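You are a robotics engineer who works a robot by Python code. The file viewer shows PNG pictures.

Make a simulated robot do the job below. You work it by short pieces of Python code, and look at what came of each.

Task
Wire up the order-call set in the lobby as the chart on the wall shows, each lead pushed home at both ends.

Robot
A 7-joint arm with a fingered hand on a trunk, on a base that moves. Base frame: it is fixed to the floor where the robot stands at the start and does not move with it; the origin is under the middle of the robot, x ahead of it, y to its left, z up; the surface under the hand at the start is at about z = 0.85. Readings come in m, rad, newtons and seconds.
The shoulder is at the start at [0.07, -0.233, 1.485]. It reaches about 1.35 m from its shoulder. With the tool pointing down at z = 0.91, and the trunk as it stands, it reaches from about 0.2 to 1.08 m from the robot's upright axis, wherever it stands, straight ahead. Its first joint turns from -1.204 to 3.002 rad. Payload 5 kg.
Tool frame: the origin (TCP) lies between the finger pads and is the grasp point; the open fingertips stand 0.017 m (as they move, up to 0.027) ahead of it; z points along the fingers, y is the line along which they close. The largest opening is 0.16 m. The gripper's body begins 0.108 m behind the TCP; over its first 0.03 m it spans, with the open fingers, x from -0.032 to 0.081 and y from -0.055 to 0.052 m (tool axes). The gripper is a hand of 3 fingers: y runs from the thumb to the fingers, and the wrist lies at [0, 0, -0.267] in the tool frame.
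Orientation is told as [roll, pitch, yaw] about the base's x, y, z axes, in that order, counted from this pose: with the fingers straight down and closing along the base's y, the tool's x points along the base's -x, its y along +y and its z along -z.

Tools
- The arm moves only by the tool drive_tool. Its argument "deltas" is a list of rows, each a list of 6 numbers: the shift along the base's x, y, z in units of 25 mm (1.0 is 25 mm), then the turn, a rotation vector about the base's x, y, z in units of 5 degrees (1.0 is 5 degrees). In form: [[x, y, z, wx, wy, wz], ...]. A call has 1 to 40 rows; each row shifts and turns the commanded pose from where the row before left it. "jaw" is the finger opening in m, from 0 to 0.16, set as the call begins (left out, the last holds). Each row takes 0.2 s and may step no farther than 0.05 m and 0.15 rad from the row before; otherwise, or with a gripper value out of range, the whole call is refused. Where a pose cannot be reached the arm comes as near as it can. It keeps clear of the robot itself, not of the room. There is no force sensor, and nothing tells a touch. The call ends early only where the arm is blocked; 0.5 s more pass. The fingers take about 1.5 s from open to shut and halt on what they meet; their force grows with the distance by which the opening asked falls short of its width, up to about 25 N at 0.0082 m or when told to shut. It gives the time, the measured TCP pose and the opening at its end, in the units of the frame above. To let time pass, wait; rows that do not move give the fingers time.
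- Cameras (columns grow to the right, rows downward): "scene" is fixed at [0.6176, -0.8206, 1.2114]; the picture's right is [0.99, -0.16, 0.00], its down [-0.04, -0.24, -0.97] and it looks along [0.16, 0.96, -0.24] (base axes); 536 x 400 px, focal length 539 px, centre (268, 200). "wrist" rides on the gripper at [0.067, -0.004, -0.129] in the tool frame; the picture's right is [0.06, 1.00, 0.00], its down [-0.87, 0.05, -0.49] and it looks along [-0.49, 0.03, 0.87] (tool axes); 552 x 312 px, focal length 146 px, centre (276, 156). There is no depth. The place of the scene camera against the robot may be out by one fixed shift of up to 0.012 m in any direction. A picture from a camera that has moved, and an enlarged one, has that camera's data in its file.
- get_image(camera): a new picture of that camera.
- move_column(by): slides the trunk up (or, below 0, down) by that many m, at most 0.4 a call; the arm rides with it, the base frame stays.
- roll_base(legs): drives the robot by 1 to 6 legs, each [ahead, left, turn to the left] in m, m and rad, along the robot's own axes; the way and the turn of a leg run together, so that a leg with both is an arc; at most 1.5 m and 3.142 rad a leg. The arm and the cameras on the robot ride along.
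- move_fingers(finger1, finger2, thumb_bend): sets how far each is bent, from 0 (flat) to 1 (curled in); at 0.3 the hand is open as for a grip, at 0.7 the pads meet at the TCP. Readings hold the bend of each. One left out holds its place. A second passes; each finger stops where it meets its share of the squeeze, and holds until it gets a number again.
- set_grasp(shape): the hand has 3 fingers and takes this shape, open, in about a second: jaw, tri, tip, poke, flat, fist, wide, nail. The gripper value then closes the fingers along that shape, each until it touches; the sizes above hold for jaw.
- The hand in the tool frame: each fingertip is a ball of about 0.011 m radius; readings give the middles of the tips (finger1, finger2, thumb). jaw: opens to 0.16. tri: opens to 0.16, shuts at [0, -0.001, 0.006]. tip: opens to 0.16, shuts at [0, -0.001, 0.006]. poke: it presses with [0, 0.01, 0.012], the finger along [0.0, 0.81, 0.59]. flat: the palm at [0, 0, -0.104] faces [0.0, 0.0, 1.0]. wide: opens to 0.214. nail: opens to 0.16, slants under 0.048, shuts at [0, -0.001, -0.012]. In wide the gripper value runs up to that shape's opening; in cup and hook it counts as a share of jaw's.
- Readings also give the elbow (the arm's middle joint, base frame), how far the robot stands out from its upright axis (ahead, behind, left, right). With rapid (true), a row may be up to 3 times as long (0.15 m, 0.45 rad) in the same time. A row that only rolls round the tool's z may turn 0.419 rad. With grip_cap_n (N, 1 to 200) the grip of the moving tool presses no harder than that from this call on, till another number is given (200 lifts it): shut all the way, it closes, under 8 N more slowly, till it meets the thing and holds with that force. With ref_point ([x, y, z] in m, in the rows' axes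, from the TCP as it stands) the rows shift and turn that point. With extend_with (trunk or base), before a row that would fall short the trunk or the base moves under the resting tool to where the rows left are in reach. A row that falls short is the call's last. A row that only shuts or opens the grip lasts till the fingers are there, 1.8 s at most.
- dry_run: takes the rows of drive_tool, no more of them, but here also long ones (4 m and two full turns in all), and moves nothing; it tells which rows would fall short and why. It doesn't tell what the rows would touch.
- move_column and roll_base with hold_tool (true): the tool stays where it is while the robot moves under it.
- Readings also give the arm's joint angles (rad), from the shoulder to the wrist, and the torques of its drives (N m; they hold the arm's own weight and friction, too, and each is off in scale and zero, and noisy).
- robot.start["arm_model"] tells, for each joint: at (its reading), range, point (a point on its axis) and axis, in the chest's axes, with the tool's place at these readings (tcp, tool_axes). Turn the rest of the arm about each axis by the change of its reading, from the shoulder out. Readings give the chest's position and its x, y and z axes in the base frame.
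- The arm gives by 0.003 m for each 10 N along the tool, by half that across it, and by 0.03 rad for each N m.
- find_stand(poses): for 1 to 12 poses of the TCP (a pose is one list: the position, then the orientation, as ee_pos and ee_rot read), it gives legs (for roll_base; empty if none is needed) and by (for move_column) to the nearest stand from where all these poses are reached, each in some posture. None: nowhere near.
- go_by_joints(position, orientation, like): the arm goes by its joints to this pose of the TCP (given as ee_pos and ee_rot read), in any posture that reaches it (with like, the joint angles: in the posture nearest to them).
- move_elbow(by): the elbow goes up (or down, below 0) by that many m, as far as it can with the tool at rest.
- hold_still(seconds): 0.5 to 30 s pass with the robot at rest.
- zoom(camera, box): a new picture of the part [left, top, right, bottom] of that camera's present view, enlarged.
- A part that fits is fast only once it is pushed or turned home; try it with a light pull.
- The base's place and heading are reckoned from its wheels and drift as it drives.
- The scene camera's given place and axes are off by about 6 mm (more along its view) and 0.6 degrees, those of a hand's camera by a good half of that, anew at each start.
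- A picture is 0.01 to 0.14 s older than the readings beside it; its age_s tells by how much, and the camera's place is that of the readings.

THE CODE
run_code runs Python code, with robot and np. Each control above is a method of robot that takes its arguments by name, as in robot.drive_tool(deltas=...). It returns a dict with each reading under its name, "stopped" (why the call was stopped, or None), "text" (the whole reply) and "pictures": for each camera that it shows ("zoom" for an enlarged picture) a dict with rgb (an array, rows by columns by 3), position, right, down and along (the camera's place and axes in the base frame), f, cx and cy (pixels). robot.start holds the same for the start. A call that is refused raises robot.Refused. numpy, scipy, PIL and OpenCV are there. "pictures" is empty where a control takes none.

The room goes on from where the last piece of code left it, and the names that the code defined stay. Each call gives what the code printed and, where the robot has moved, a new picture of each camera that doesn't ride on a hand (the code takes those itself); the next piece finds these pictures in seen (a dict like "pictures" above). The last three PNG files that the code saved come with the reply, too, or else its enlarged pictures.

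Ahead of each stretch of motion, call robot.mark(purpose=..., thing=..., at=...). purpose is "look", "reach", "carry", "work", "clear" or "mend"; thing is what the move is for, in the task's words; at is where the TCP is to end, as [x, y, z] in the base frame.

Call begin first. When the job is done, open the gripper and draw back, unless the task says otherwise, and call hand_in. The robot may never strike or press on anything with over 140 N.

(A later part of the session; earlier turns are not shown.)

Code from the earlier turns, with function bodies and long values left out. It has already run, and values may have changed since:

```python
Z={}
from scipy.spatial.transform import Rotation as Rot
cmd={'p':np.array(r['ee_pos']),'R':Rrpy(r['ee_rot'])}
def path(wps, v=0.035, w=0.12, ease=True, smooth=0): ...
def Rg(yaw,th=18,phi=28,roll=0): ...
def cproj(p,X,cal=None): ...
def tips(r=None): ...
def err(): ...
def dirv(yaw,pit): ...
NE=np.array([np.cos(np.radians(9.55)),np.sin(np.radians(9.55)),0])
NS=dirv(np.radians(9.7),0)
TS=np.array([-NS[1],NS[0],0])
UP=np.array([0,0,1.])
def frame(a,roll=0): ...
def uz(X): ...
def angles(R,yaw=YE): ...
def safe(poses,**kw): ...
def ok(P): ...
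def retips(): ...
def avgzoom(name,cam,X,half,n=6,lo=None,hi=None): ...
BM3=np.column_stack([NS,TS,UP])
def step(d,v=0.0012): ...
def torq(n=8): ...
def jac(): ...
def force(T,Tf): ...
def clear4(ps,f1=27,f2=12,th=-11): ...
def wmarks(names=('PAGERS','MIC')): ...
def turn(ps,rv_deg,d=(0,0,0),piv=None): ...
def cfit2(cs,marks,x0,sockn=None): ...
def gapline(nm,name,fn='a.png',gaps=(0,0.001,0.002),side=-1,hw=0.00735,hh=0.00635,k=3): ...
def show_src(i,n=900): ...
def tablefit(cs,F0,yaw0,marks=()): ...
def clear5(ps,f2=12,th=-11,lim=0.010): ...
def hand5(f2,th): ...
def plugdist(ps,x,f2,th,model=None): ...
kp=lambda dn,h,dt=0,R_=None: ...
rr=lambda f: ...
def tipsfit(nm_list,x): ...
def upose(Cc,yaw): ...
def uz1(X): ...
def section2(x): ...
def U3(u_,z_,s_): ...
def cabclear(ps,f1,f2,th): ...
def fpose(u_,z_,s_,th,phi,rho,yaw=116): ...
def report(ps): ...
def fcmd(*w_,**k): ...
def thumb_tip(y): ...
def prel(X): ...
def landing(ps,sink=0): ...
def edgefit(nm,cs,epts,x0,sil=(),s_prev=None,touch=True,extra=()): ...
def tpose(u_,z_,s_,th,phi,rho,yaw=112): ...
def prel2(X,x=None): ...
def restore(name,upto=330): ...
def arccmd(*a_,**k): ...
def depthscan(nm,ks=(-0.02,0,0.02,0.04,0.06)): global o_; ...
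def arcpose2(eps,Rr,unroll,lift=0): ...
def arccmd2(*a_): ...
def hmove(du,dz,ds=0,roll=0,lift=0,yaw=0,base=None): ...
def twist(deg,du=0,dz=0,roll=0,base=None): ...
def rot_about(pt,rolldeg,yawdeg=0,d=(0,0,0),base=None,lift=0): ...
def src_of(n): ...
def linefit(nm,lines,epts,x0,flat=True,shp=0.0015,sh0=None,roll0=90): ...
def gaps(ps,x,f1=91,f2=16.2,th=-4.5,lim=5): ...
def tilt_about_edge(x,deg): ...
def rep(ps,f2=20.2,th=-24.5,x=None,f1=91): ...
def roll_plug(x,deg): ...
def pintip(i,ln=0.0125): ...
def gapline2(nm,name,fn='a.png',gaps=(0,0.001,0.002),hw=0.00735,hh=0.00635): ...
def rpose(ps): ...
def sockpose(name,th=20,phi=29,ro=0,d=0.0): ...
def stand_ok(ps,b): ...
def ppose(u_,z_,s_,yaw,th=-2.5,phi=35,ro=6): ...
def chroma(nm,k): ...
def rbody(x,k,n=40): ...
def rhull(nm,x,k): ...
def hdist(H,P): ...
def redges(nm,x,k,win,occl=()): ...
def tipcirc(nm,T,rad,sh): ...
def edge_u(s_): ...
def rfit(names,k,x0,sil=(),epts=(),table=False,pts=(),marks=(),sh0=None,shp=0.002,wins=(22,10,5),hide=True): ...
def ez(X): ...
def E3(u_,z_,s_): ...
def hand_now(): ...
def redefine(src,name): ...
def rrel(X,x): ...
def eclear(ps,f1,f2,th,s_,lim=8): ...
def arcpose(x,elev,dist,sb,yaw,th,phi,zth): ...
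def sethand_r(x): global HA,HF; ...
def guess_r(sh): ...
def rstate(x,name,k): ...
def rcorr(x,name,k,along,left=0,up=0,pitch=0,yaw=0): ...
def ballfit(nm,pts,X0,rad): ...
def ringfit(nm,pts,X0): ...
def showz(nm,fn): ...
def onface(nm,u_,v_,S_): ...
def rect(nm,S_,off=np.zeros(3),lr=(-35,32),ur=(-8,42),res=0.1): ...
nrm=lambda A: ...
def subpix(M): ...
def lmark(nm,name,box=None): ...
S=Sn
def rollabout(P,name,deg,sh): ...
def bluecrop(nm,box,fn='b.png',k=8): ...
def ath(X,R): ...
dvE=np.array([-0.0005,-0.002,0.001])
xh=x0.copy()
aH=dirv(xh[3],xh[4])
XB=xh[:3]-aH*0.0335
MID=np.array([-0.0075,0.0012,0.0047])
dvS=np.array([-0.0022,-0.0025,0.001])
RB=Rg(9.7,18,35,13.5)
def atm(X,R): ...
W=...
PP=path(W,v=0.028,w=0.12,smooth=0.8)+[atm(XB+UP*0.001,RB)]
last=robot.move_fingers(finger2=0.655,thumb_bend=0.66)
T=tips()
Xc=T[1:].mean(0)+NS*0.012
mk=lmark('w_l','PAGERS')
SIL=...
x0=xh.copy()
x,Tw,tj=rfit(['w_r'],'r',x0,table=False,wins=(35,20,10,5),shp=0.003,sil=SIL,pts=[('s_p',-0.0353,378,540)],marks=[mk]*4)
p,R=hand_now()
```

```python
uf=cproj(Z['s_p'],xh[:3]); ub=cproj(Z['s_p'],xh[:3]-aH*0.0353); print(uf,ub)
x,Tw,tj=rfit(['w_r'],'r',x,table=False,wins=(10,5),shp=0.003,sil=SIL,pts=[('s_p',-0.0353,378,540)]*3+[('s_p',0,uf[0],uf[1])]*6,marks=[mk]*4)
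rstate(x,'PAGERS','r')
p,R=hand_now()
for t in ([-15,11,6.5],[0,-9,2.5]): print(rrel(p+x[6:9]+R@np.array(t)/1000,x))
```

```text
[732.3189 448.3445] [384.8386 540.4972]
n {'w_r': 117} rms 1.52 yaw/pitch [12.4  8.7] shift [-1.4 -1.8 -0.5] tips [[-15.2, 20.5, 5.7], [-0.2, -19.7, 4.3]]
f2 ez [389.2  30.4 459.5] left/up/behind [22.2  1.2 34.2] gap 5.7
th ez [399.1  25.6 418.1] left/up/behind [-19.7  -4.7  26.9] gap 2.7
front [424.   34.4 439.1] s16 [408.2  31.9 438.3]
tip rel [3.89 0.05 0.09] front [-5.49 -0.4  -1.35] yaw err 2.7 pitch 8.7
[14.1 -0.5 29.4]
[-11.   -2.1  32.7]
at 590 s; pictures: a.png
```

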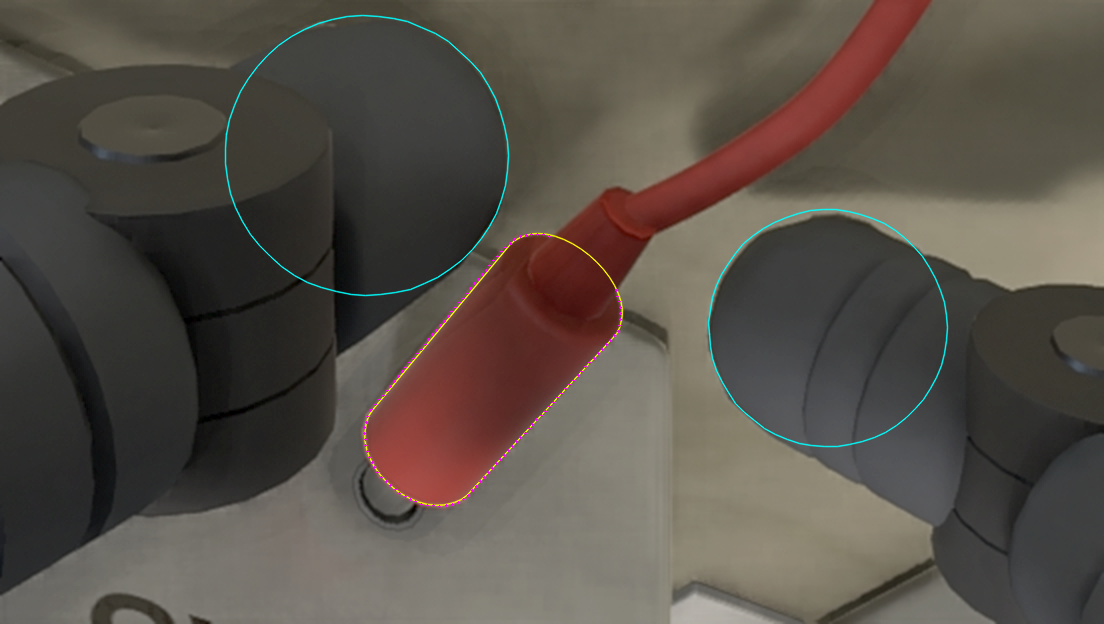

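```python
off=p+x[6:9]-cmd['p']; dRm=R@cmd['R'].T; a_=dirv(x[3],x[4]); n_,u_=frame(a_,0)
Rn=Rot.from_rotvec(UP*np.radians(4.5)).as_matrix()@Rot.from_rotvec(NS*np.radians(-0.5)).as_matrix()@cmd['R']
mid=np.array([-0.0075,0.001,0.0045]); Xt=x[:3]-a_*0.033-n_*0.0003-u_*0.0002
P=(Xt-dRm@Rn@mid-off,Rn); print(angles(Rn,9.7),(P[0]-cmd['p'])@BM3*1000,clear4((P[0]+off,dRm@Rn),90,20,-20),clear4((S-NS*0.029-dRm@Rn@mid,dRm@Rn),90,13,-7))
robot.mark(purpose='reach',thing='red lead plug in keypad PAGERS (behind its rim)',at=[float(v) for v in P[0]])
safe(path([P],v=0.002,w=0.04))
last=robot.move_fingers(finger2=0.712,thumb_bend=0.722); print(last['bend'],last['fingertips']); retips()
T=tips(); Xc=T[1:].mean(0)+NS*0.012
avgzoom('w_l','wrist',S+UP*0.022+TS*0.003,42,4)
avgzoom('s_p','scene',S-NS*0.028,22,6); avgzoom('w_r','wrist',Xc,46,5)
```

```text
[16.9345 39.5836 14.3765] [-1.5187 -2.436   0.8319] {'keypad:thK2': 4.3, 'top': (7.4, 'f1N')} {'keypad:thK2': 3.8, 'keypad:th2': 7.1, 'keypad:th3': 5.8, 'top': (14.0, 'f1N')}
err mm [0.2 0.3 0.7] deg [-0.25 -0.09 -0.05]
[0.3, 0.7, 0.72] [[0.0152, 0.0905, 0.0054], [-0.0144, 0.0107, 0.0056], [0.0, -0.0086, 0.0039]]
tips [[15.0, 90.9, 5.7], [-15.4, 7.1, 3.2], [-0.4, -12.1, 3.1]]
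at 592 s; pictures: scene, w_l.png, s_p.png, w_r.png
```

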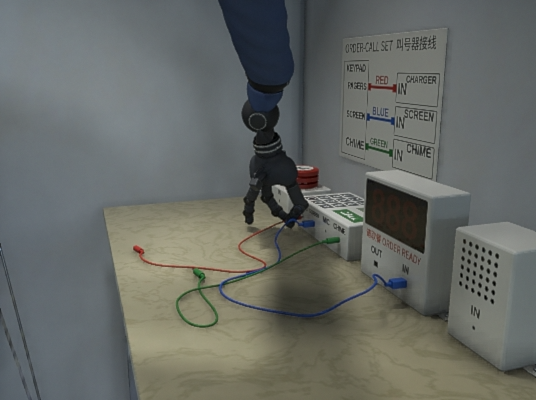

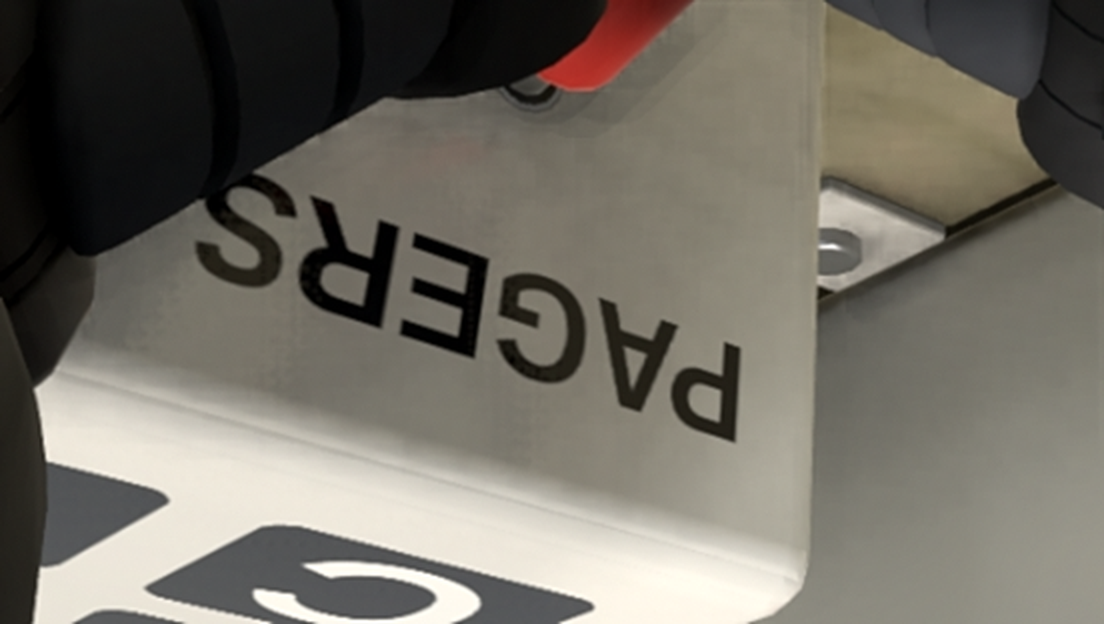

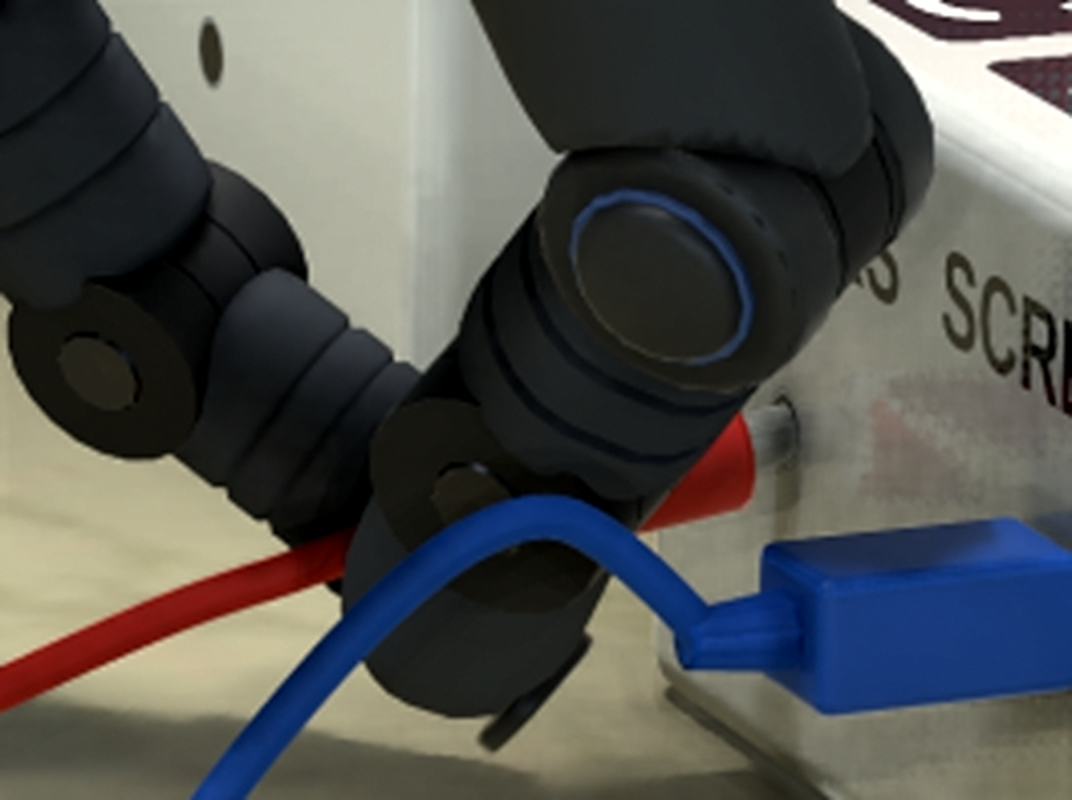

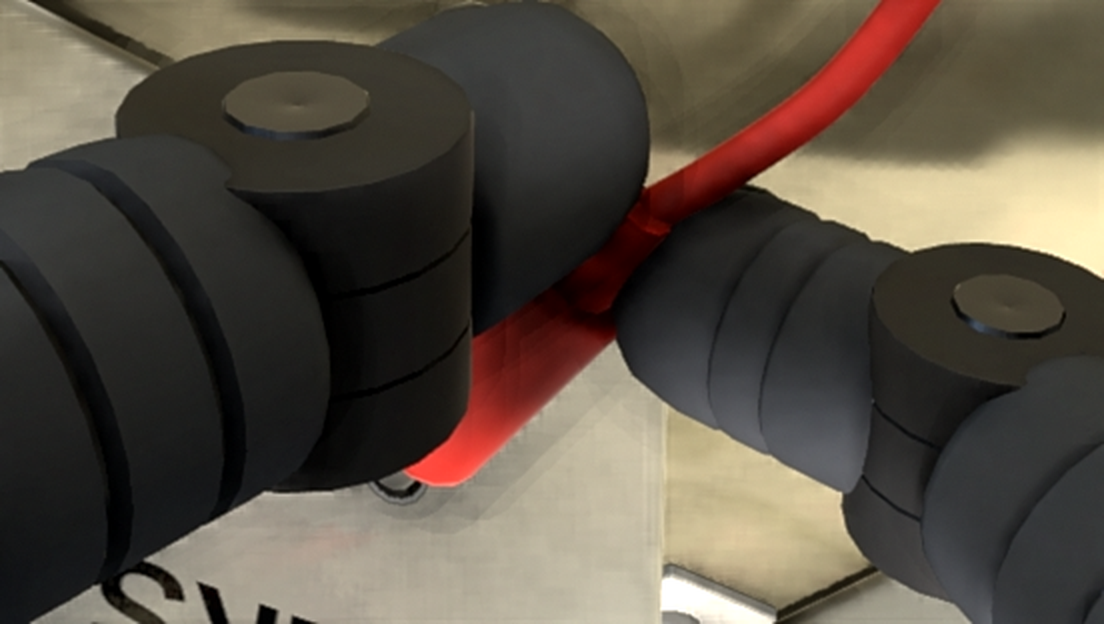

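```python
last=robot.hold_still(seconds=0.5); print(last['bend'],last['fingertips']); retips()
avgzoom('w_l','wrist',S+UP*0.022+TS*0.003,42,4)
avgzoom('s_p','scene',S-NS*0.028,22,6); avgzoom('w_r','wrist',Xc,46,5)
```

```text
[0.3, 0.72, 0.69] [[0.0152, 0.0905, 0.0054], [-0.0147, 0.007, 0.0033], [0.0, -0.0133, 0.0037]]
tips [[15.0, 90.9, 5.7], [-15.4, 7.1, 3.2], [-0.4, -13.0, 3.1]]
at 592 s; pictures: scene, w_l.png, s_p.png, w_r.png
```

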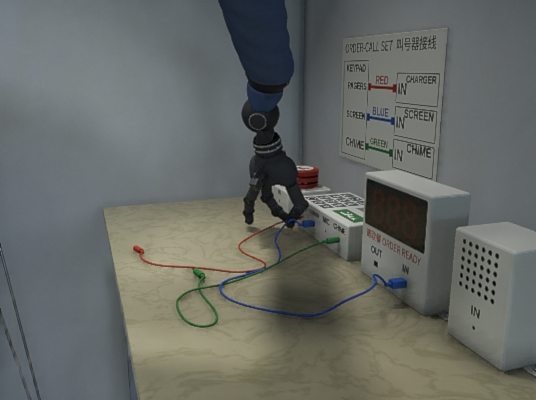

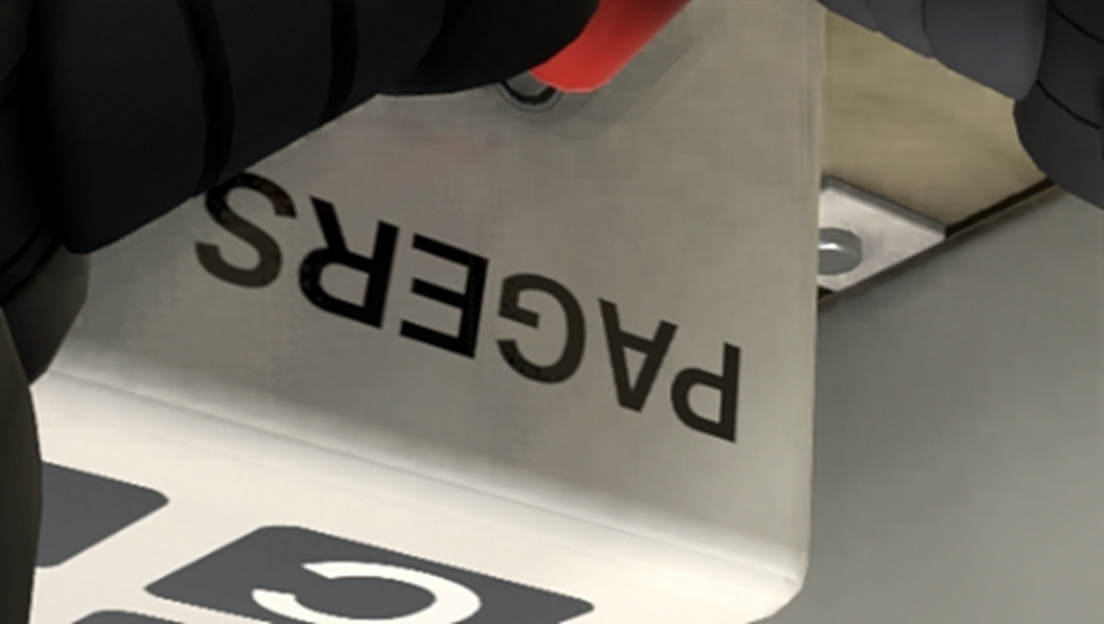

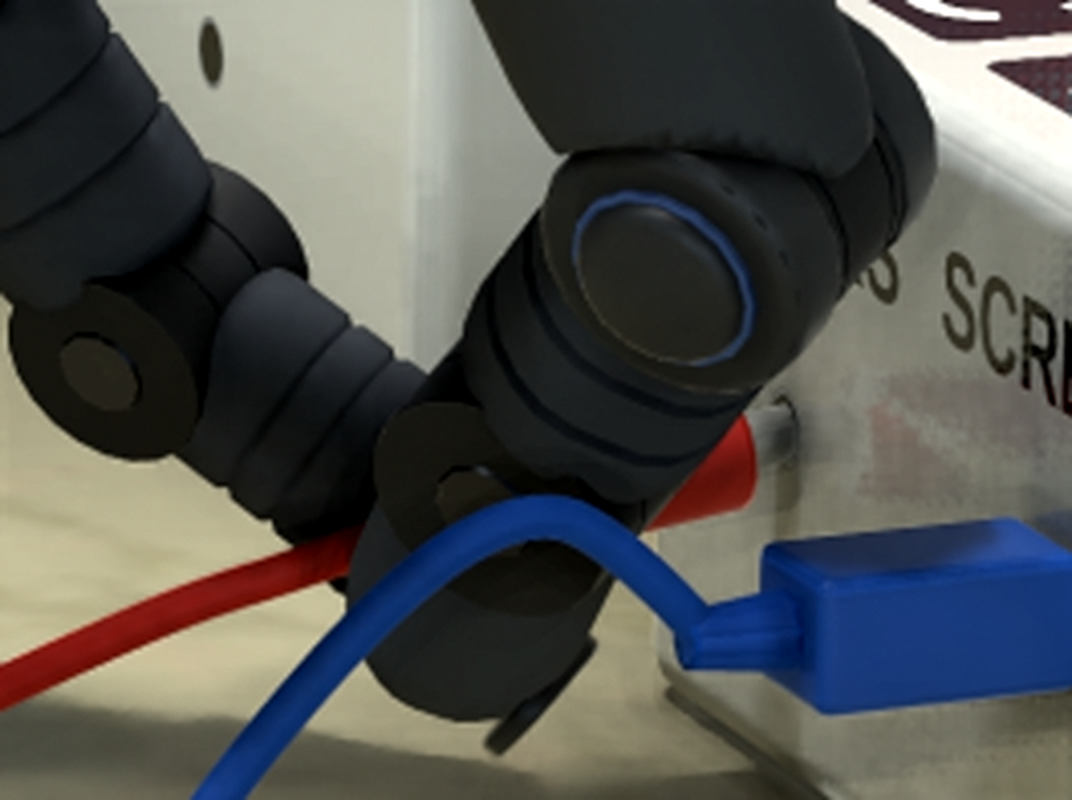

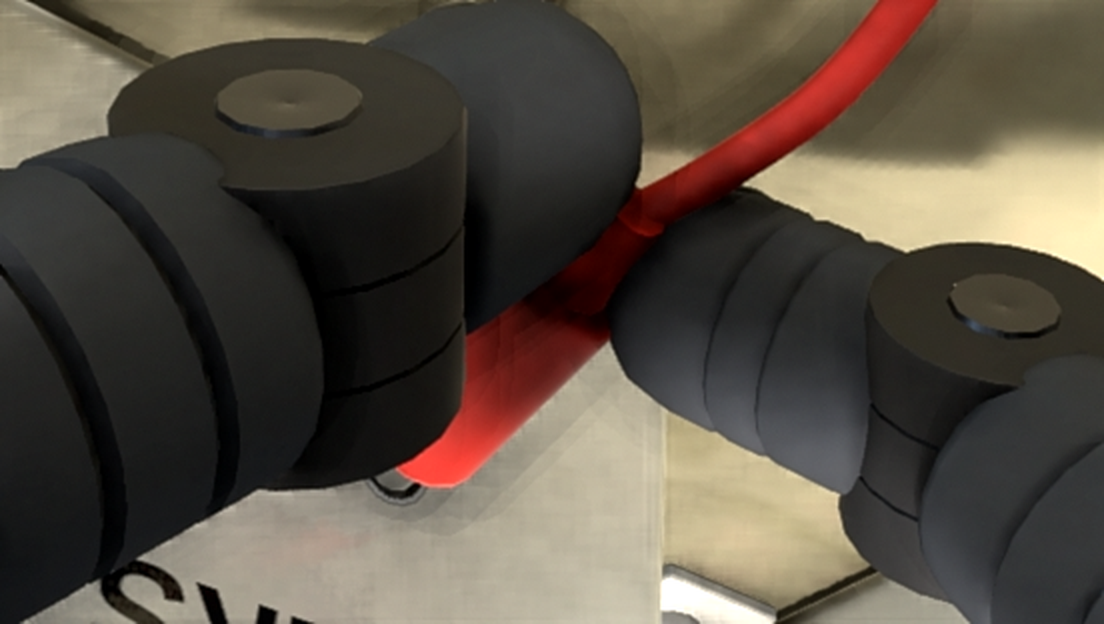

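```python
mk=lmark('w_l','PAGERS')
SIL=[('w_r',2,642,140),('w_r',2,626,75),('w_r',2,575,20),('w_r',2,612,228),('w_r',1,609,318),('w_r',1,626,255),('w_r',1,627,368),('s_p',2,346,605),('s_p',2,385,690),('s_p',2,460,720)]
x,Tw,tj=rfit(['w_r','s_p'],'r',x,table=False,wins=(20,10,5),shp=0.003,sil=SIL,pts=[('w_r',-0.0353,645,210)],marks=[mk]*4)
rstate(x,'PAGERS','r'); print(((Tw-S)@BM3*1000).round(1))
```

```text
mark off [ 0.    1.19 -0.24] q 0.99
n {'w_r': 45, 's_p': 34} rms 0.45 yaw/pitch [12.4  9.6] shift [-1.1 -2.3  1.2] tips [[-15.5, 7.7, 2.8], [-0.5, -12.3, 3.8]]
f2 ez [390.   33.9 447.5] left/up/behind [10.7  4.5 33.2] gap -4.9
th ez [391.3  27.2 423.4] left/up/behind [-13.4  -2.2  34. ] gap -4.0
front [423.9  35.  438.5] s16 [408.1  32.3 437.7]
tip rel [ 3.72 -0.52  0.89] front [-5.63 -0.97 -0.69] yaw err 2.7 pitch 9.6
[[-39.6   8.1  -1.8]
 [-38.1 -16.   -8.5]]
at 592 s; pictures: a.png, b.png
```

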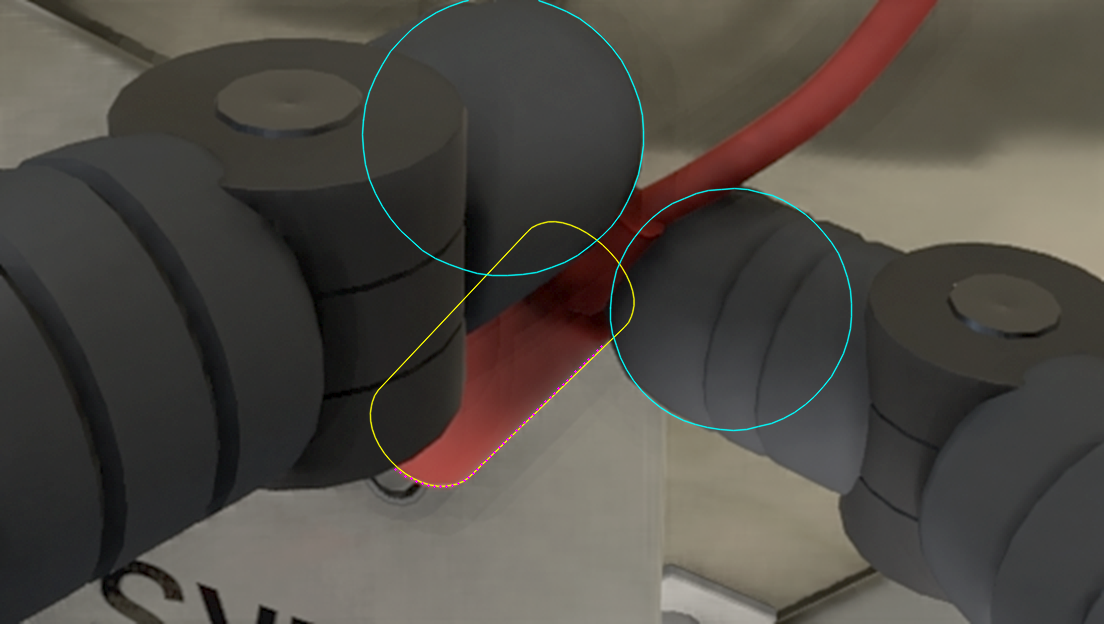

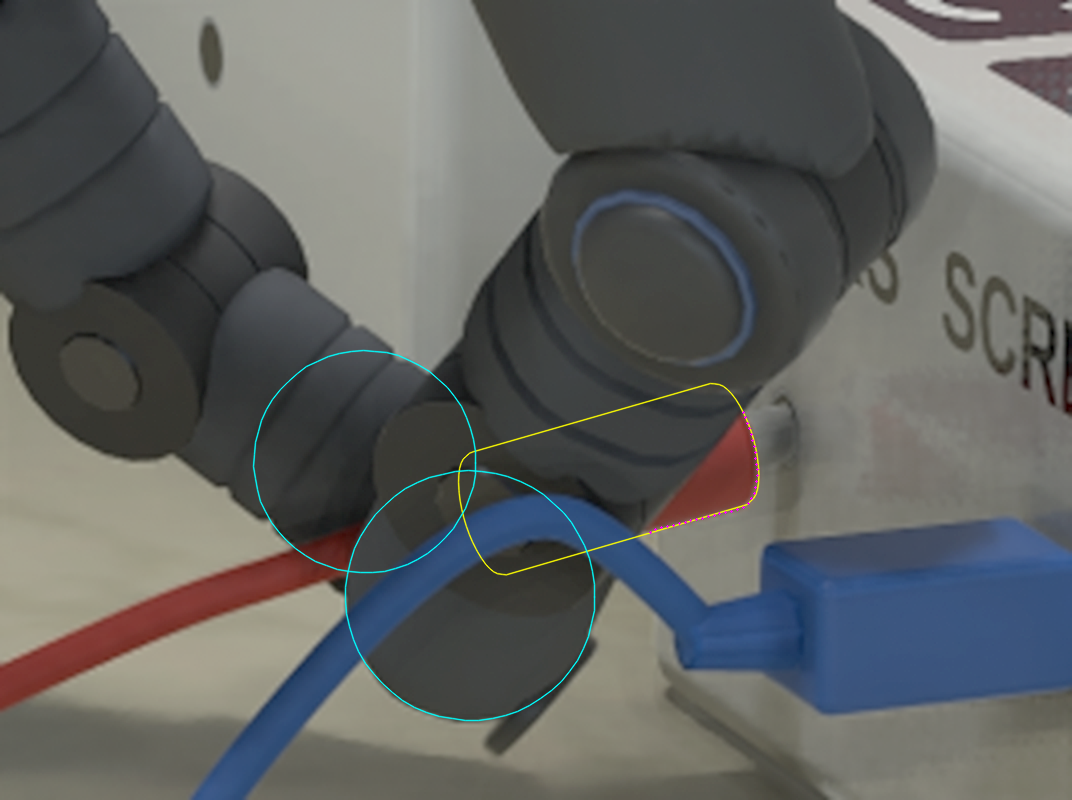

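```python
Tfree=torq()
PP=[step((0.3,0.9,2.0)),step((0.9,1.9,4.3)),step((2.0,2.6,6.0)),step((3.5,2.6,6.2))]
robot.mark(purpose='work',thing='push red plug home in keypad PAGERS',at=[float(v) for v in step((13,2.6,6.2))[0]])
safe(PP); print(last['bend'],last['fingertips']); retips(); J=jac(); print(force(torq(),Tfree))
T=tips(); Xc=T[1:].mean(0)+NS*0.012
avgzoom('w_l','wrist',S+UP*0.022+TS*0.003,42,4); mk=lmark('w_l','PAGERS')
avgzoom('s_p','scene',S-NS*0.028,22,6); avgzoom('w_r','wrist',Xc,46,5)
x0=x.copy(); x0[:3]=S-NS*0.005; x0[3]=np.radians(9.7); x0[4]=0.02
x,Tw,tj=rfit(['w_r','s_p'],'r',x0,table=False,wins=(25,12,5),shp=0.003,marks=[mk]*4)
rstate(x,'PAGERS','r'); print(((Tw-S)@BM3*1000).round(1))
```

```text
err mm [-3.2 -0.6  0.2] deg [-0.42  0.06  0.01]
[0.3, 0.72, 0.69] [[0.0152, 0.0905, 0.0054], [-0.0146, 0.0066, 0.0043], [0.0, -0.0133, 0.0037]]
tips [[15.0, 90.9, 5.6], [-15.3, 6.1, 3.1], [-0.5, -13.0, 3.0]]
(array([ 1.9, -0.7,  4.4]), array([1. , 0.9, 1.8]))
mark off [-0.    1.43  0.98] q 0.99
n {'w_r': 30, 's_p': 45} rms 0.22 yaw/pitch [13.5 -2.5] shift [-1.2 -2.6  0.2] tips [[-15.3, 6.1, 3.1], [-0.5, -13.0, 3.0]]
f2 ez [392.7  39.7 447.2] left/up/behind [10.1  2.4 32.3] gap -6.2
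th ez [393.2  34.2 423.8] left/up/behind [-13.4  -3.1  33. ] gap -3.8
front [425.4  35.9 439.4] s16 [409.5  36.6 438.3]
tip rel [ 5.37  0.57 -0.23] front [-4.1  -0.06  0.19] yaw err 3.8 pitch -2.5
[[-36.9   7.9   4. ]
 [-36.2 -15.6  -1.5]]
at 593 s; pictures: scene, w_r.png, a.png, b.png
```

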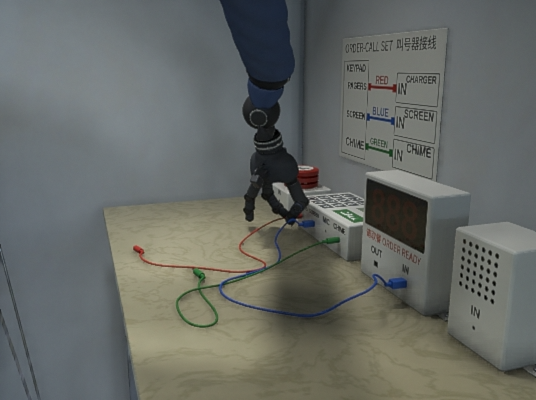

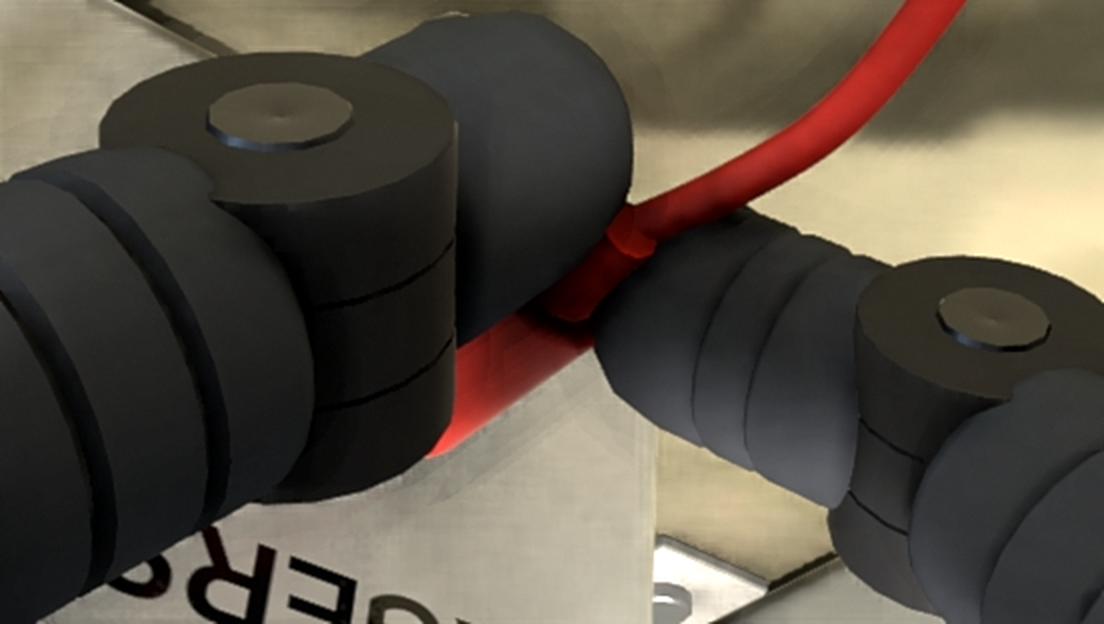

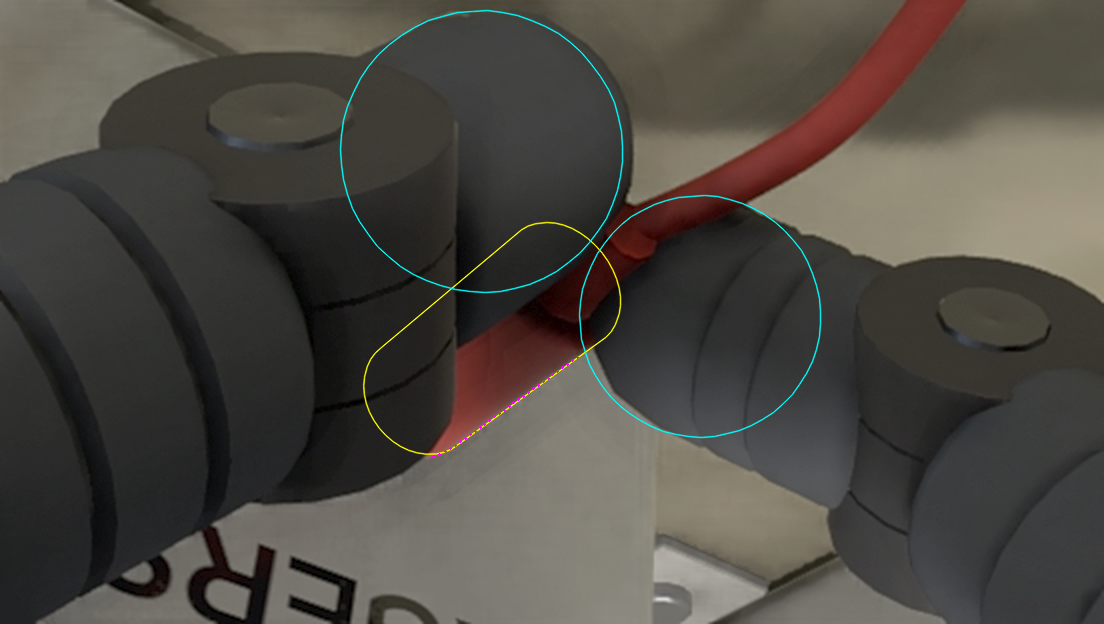

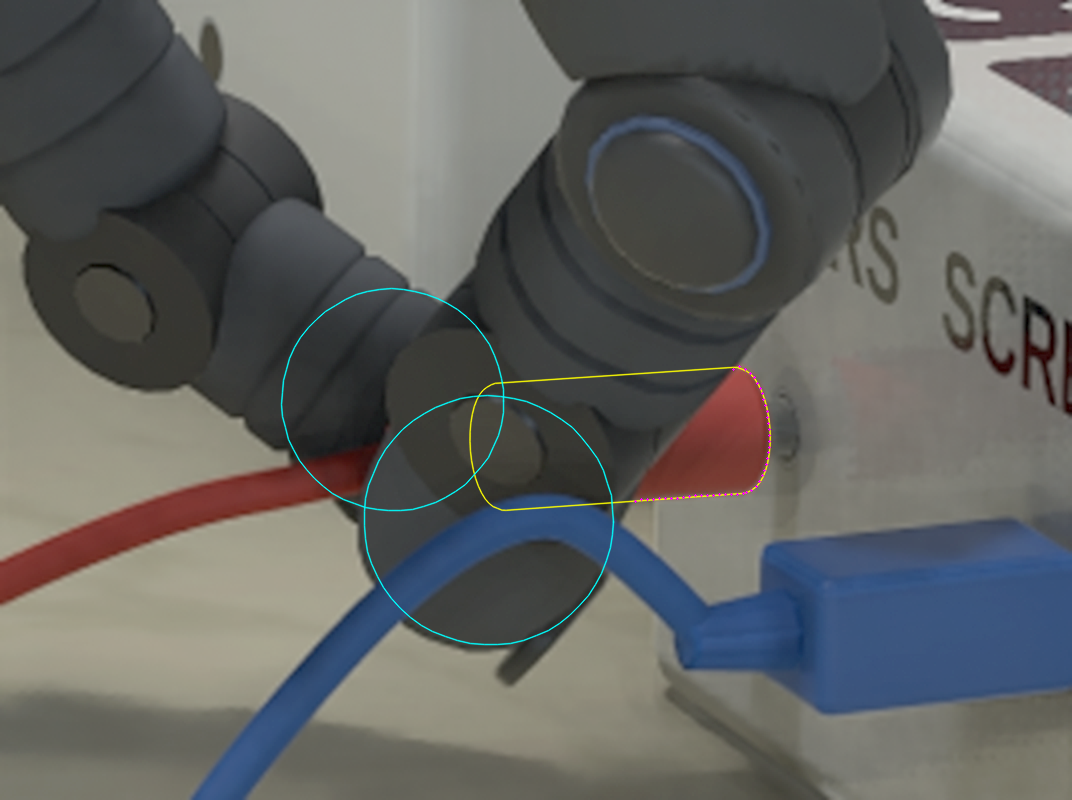

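```python
PP=[step((1.5,0.7,-0.7)),step((4,1.2,-1.1)),step((6.5,1.3,-1.2)),step((8,1.3,-1.2))]
safe(PP); print(last['bend'],last['fingertips']); retips(); J=jac(); print(force(torq(),Tfree))
T=tips(); Xc=T[1:].mean(0)+NS*0.012
avgzoom('w_l','wrist',S+UP*0.022+TS*0.003,42,4); mk=lmark('w_l','PAGERS',box=(140,245,60,225))
avgzoom('s_p','scene',S-NS*0.016,17,6); avgzoom('w_r','wrist',Xc,46,5)
x0=x.copy(); x0[:3]=S-NS*0.001; x0[3]=np.radians(9.7); x0[4]=0.0
x,Tw,tj=rfit(['w_r','s_p'],'r',x0,table=False,wins=(25,12,5),shp=0.003,marks=[mk]*4)
rstate(x,'PAGERS','r'); print(((Tw-S)@BM3*1000).round(1))
```

```text
err mm [-5.8 -0.2  0.4] deg [-0.3   0.1   0.28]
[0.3, 0.69, 0.69] [[0.0152, 0.0905, 0.0054], [-0.0152, 0.0124, 0.0061], [-0.0005, -0.0104, 0.0025]]
tips [[15.0, 90.9, 5.7], [-15.3, 11.9, 5.2], [-0.5, -11.0, 2.1]]
(array([6.9, 0. , 1.5]), array([1. , 0.9, 1.8]))
mark off [0.   0.13 1.71] q 0.99
n {'w_r': 34, 's_p': 17} rms 0.13 yaw/pitch [2.9 3.2] shift [-2.  -1.9  0. ] tips [[-15.3, 11.9, 5.2], [-0.5, -11.0, 2.1]]
f2 ez [396.3  36.3 455. ] left/up/behind [10.1  3.3 33.9] gap -5.9
th ez [398.4  33.4 427.8] left/up/behind [-16.7   0.1  28.5] gap -0.9
front [428.7  34.9 441. ] s16 [413.   34.  442.9]
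tip rel [ 8.65  0.43 -0.3 ] front [-0.77  1.56 -0.82] yaw err -6.8 pitch 3.2
[[-33.3  15.6   0.6]
 [-31.1 -11.6  -2.3]]
at 595 s; pictures: scene, w_r.png, a.png, b.png
```

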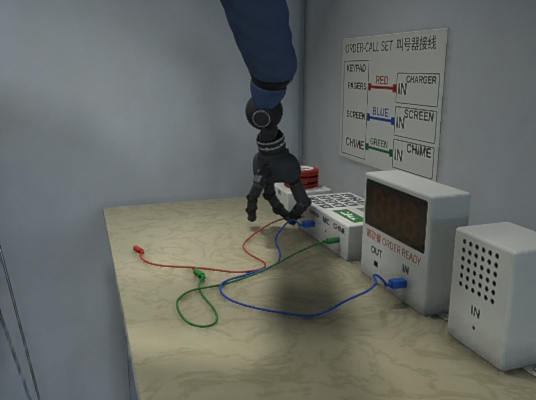

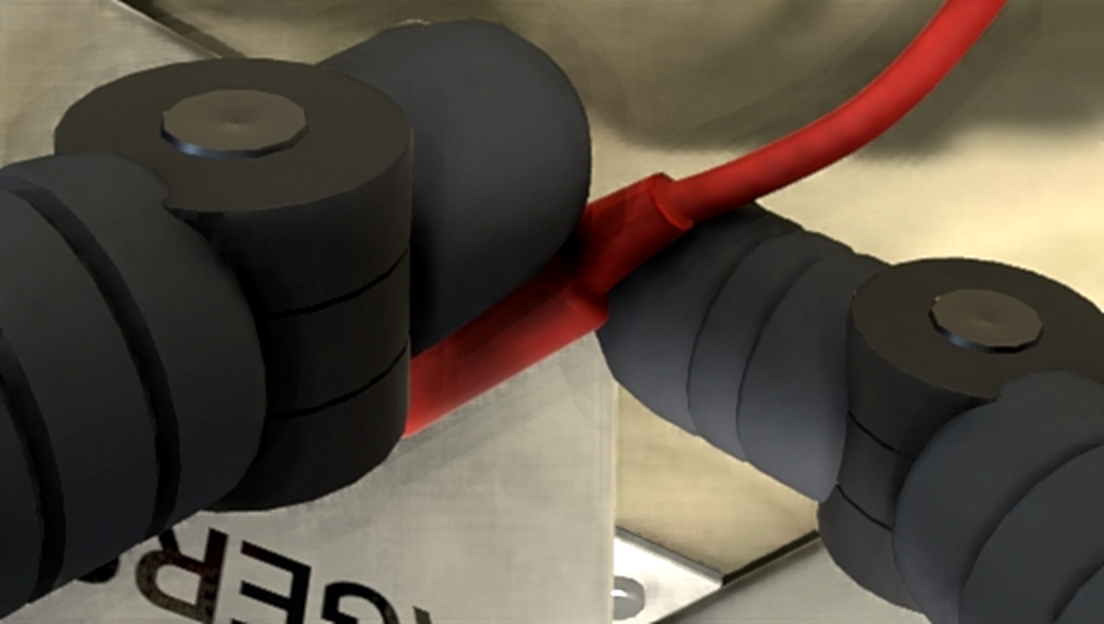

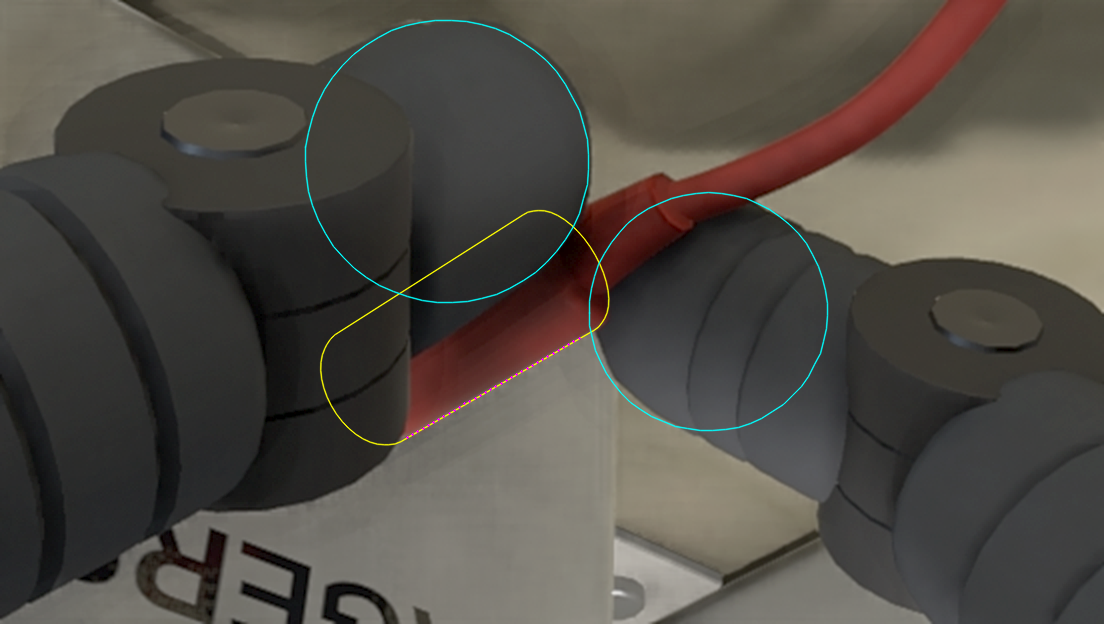

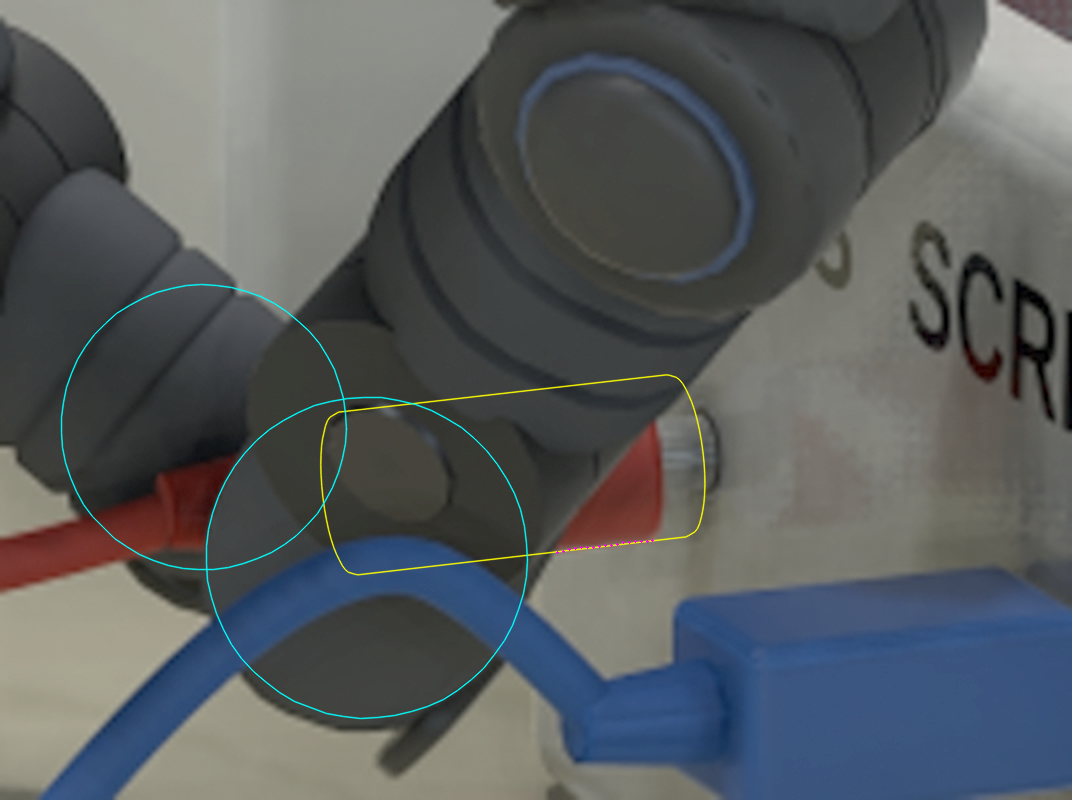

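```python
x0=x.copy(); x0[:3]=S-NS*0.0042; x0[3]=np.radians(5); x0[4]=0.02
SIL=[('w_r',2,591,165),('w_r',2,575,98),('w_r',2,525,42),('w_r',2,560,252),('w_r',1,596,335),('w_r',1,612,375),('s_p',2,245,672),('s_p',2,300,712),('s_p',2,365,730)]
x,Tw,tj=rfit(['w_r','s_p'],'r',x0,table=False,wins=(15,10,5),shp=0.003,marks=[mk]*4,sil=SIL,pts=[('w_r',-0.0353,672,202),('s_p',-0.0353,168,513)])
rstate(x,'PAGERS','r'); print(((Tw-S)@BM3*1000).round(1))
```

```text
n {'w_r': 34, 's_p': 38} rms 0.75 yaw/pitch [2.6 3.4] shift [-1.5 -1.4 -0.5] tips [[-15.3, 12.3, 5.2], [-0.6, -10.7, 2.9]]
f2 ez [396.8  35.7 455.7] left/up/behind [10.8  2.8 30.5] gap -5.4
th ez [399.2  32.2 428.7] left/up/behind [-15.7  -1.1  24.8] gap -1.9
front [425.8  34.7 441.3] s16 [409.9  33.8 443.2]
tip rel [ 5.58  0.65 -0.4 ] front [-3.84  1.82 -0.96] yaw err -7.1 pitch 3.4
[[-32.9  16.3   0. ]
 [-30.3 -10.7  -3.5]]
at 595 s; pictures: a.png, b.png
```

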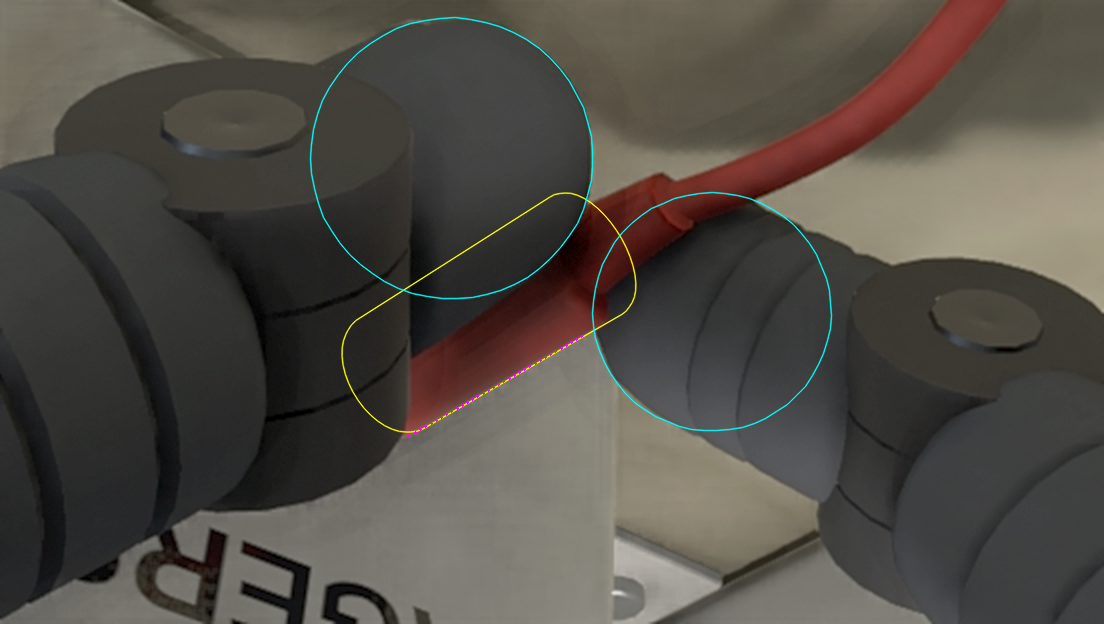

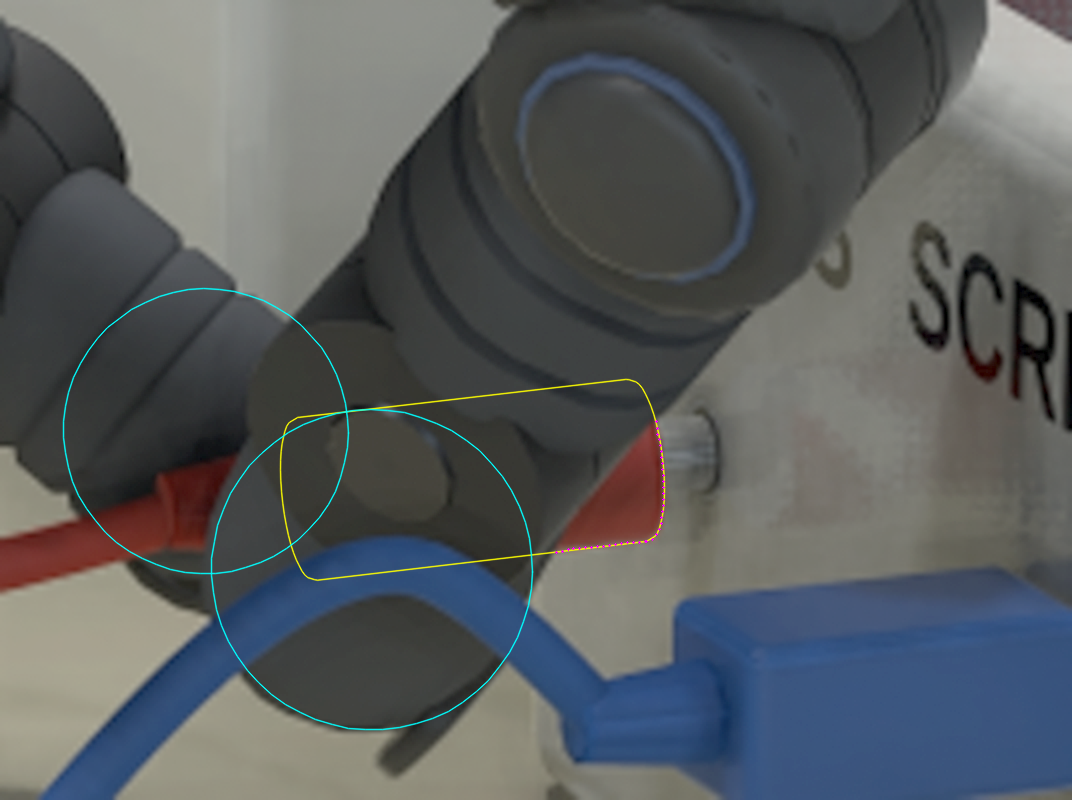

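```python
last=robot.move_fingers(finger2=0.75,thumb_bend=0.74); print(last['bend'],last['fingertips'])
last=robot.hold_still(seconds=0.5); print(last['bend'],last['fingertips'],err()*1000); retips(); J=jac(); print(force(torq(),Tfree))
avgzoom('w_l','wrist',S+UP*0.022+TS*0.003,42,4); mk=lmark('w_l','PAGERS',box=(140,245,60,225))
avgzoom('s_p','scene',S-NS*0.016,17,6); avgzoom('w_r','wrist',Xc,46,5)
```

```text
[0.3, 0.68, 0.72] [[0.0152, 0.0905, 0.0054], [-0.0143, 0.0153, 0.0071], [-0.0001, -0.0069, 0.0026]]
[0.3, 0.68, 0.72] [[0.0152, 0.0905, 0.0054], [-0.0143, 0.0153, 0.0071], [-0.0001, -0.0069, 0.0026]] [-3.9117 -1.7611  0.2165]
tips [[15.0, 90.9, 5.7], [-15.4, 15.1, 6.3], [-0.4, -7.0, 2.1]]
(array([2.5, 2.4, 0.5]), array([1. , 0.9, 1.8]))
mark off [-0.    1.23  0.47] q 0.99
at 596 s; pictures: scene, w_l.png, s_p.png, w_r.png
```

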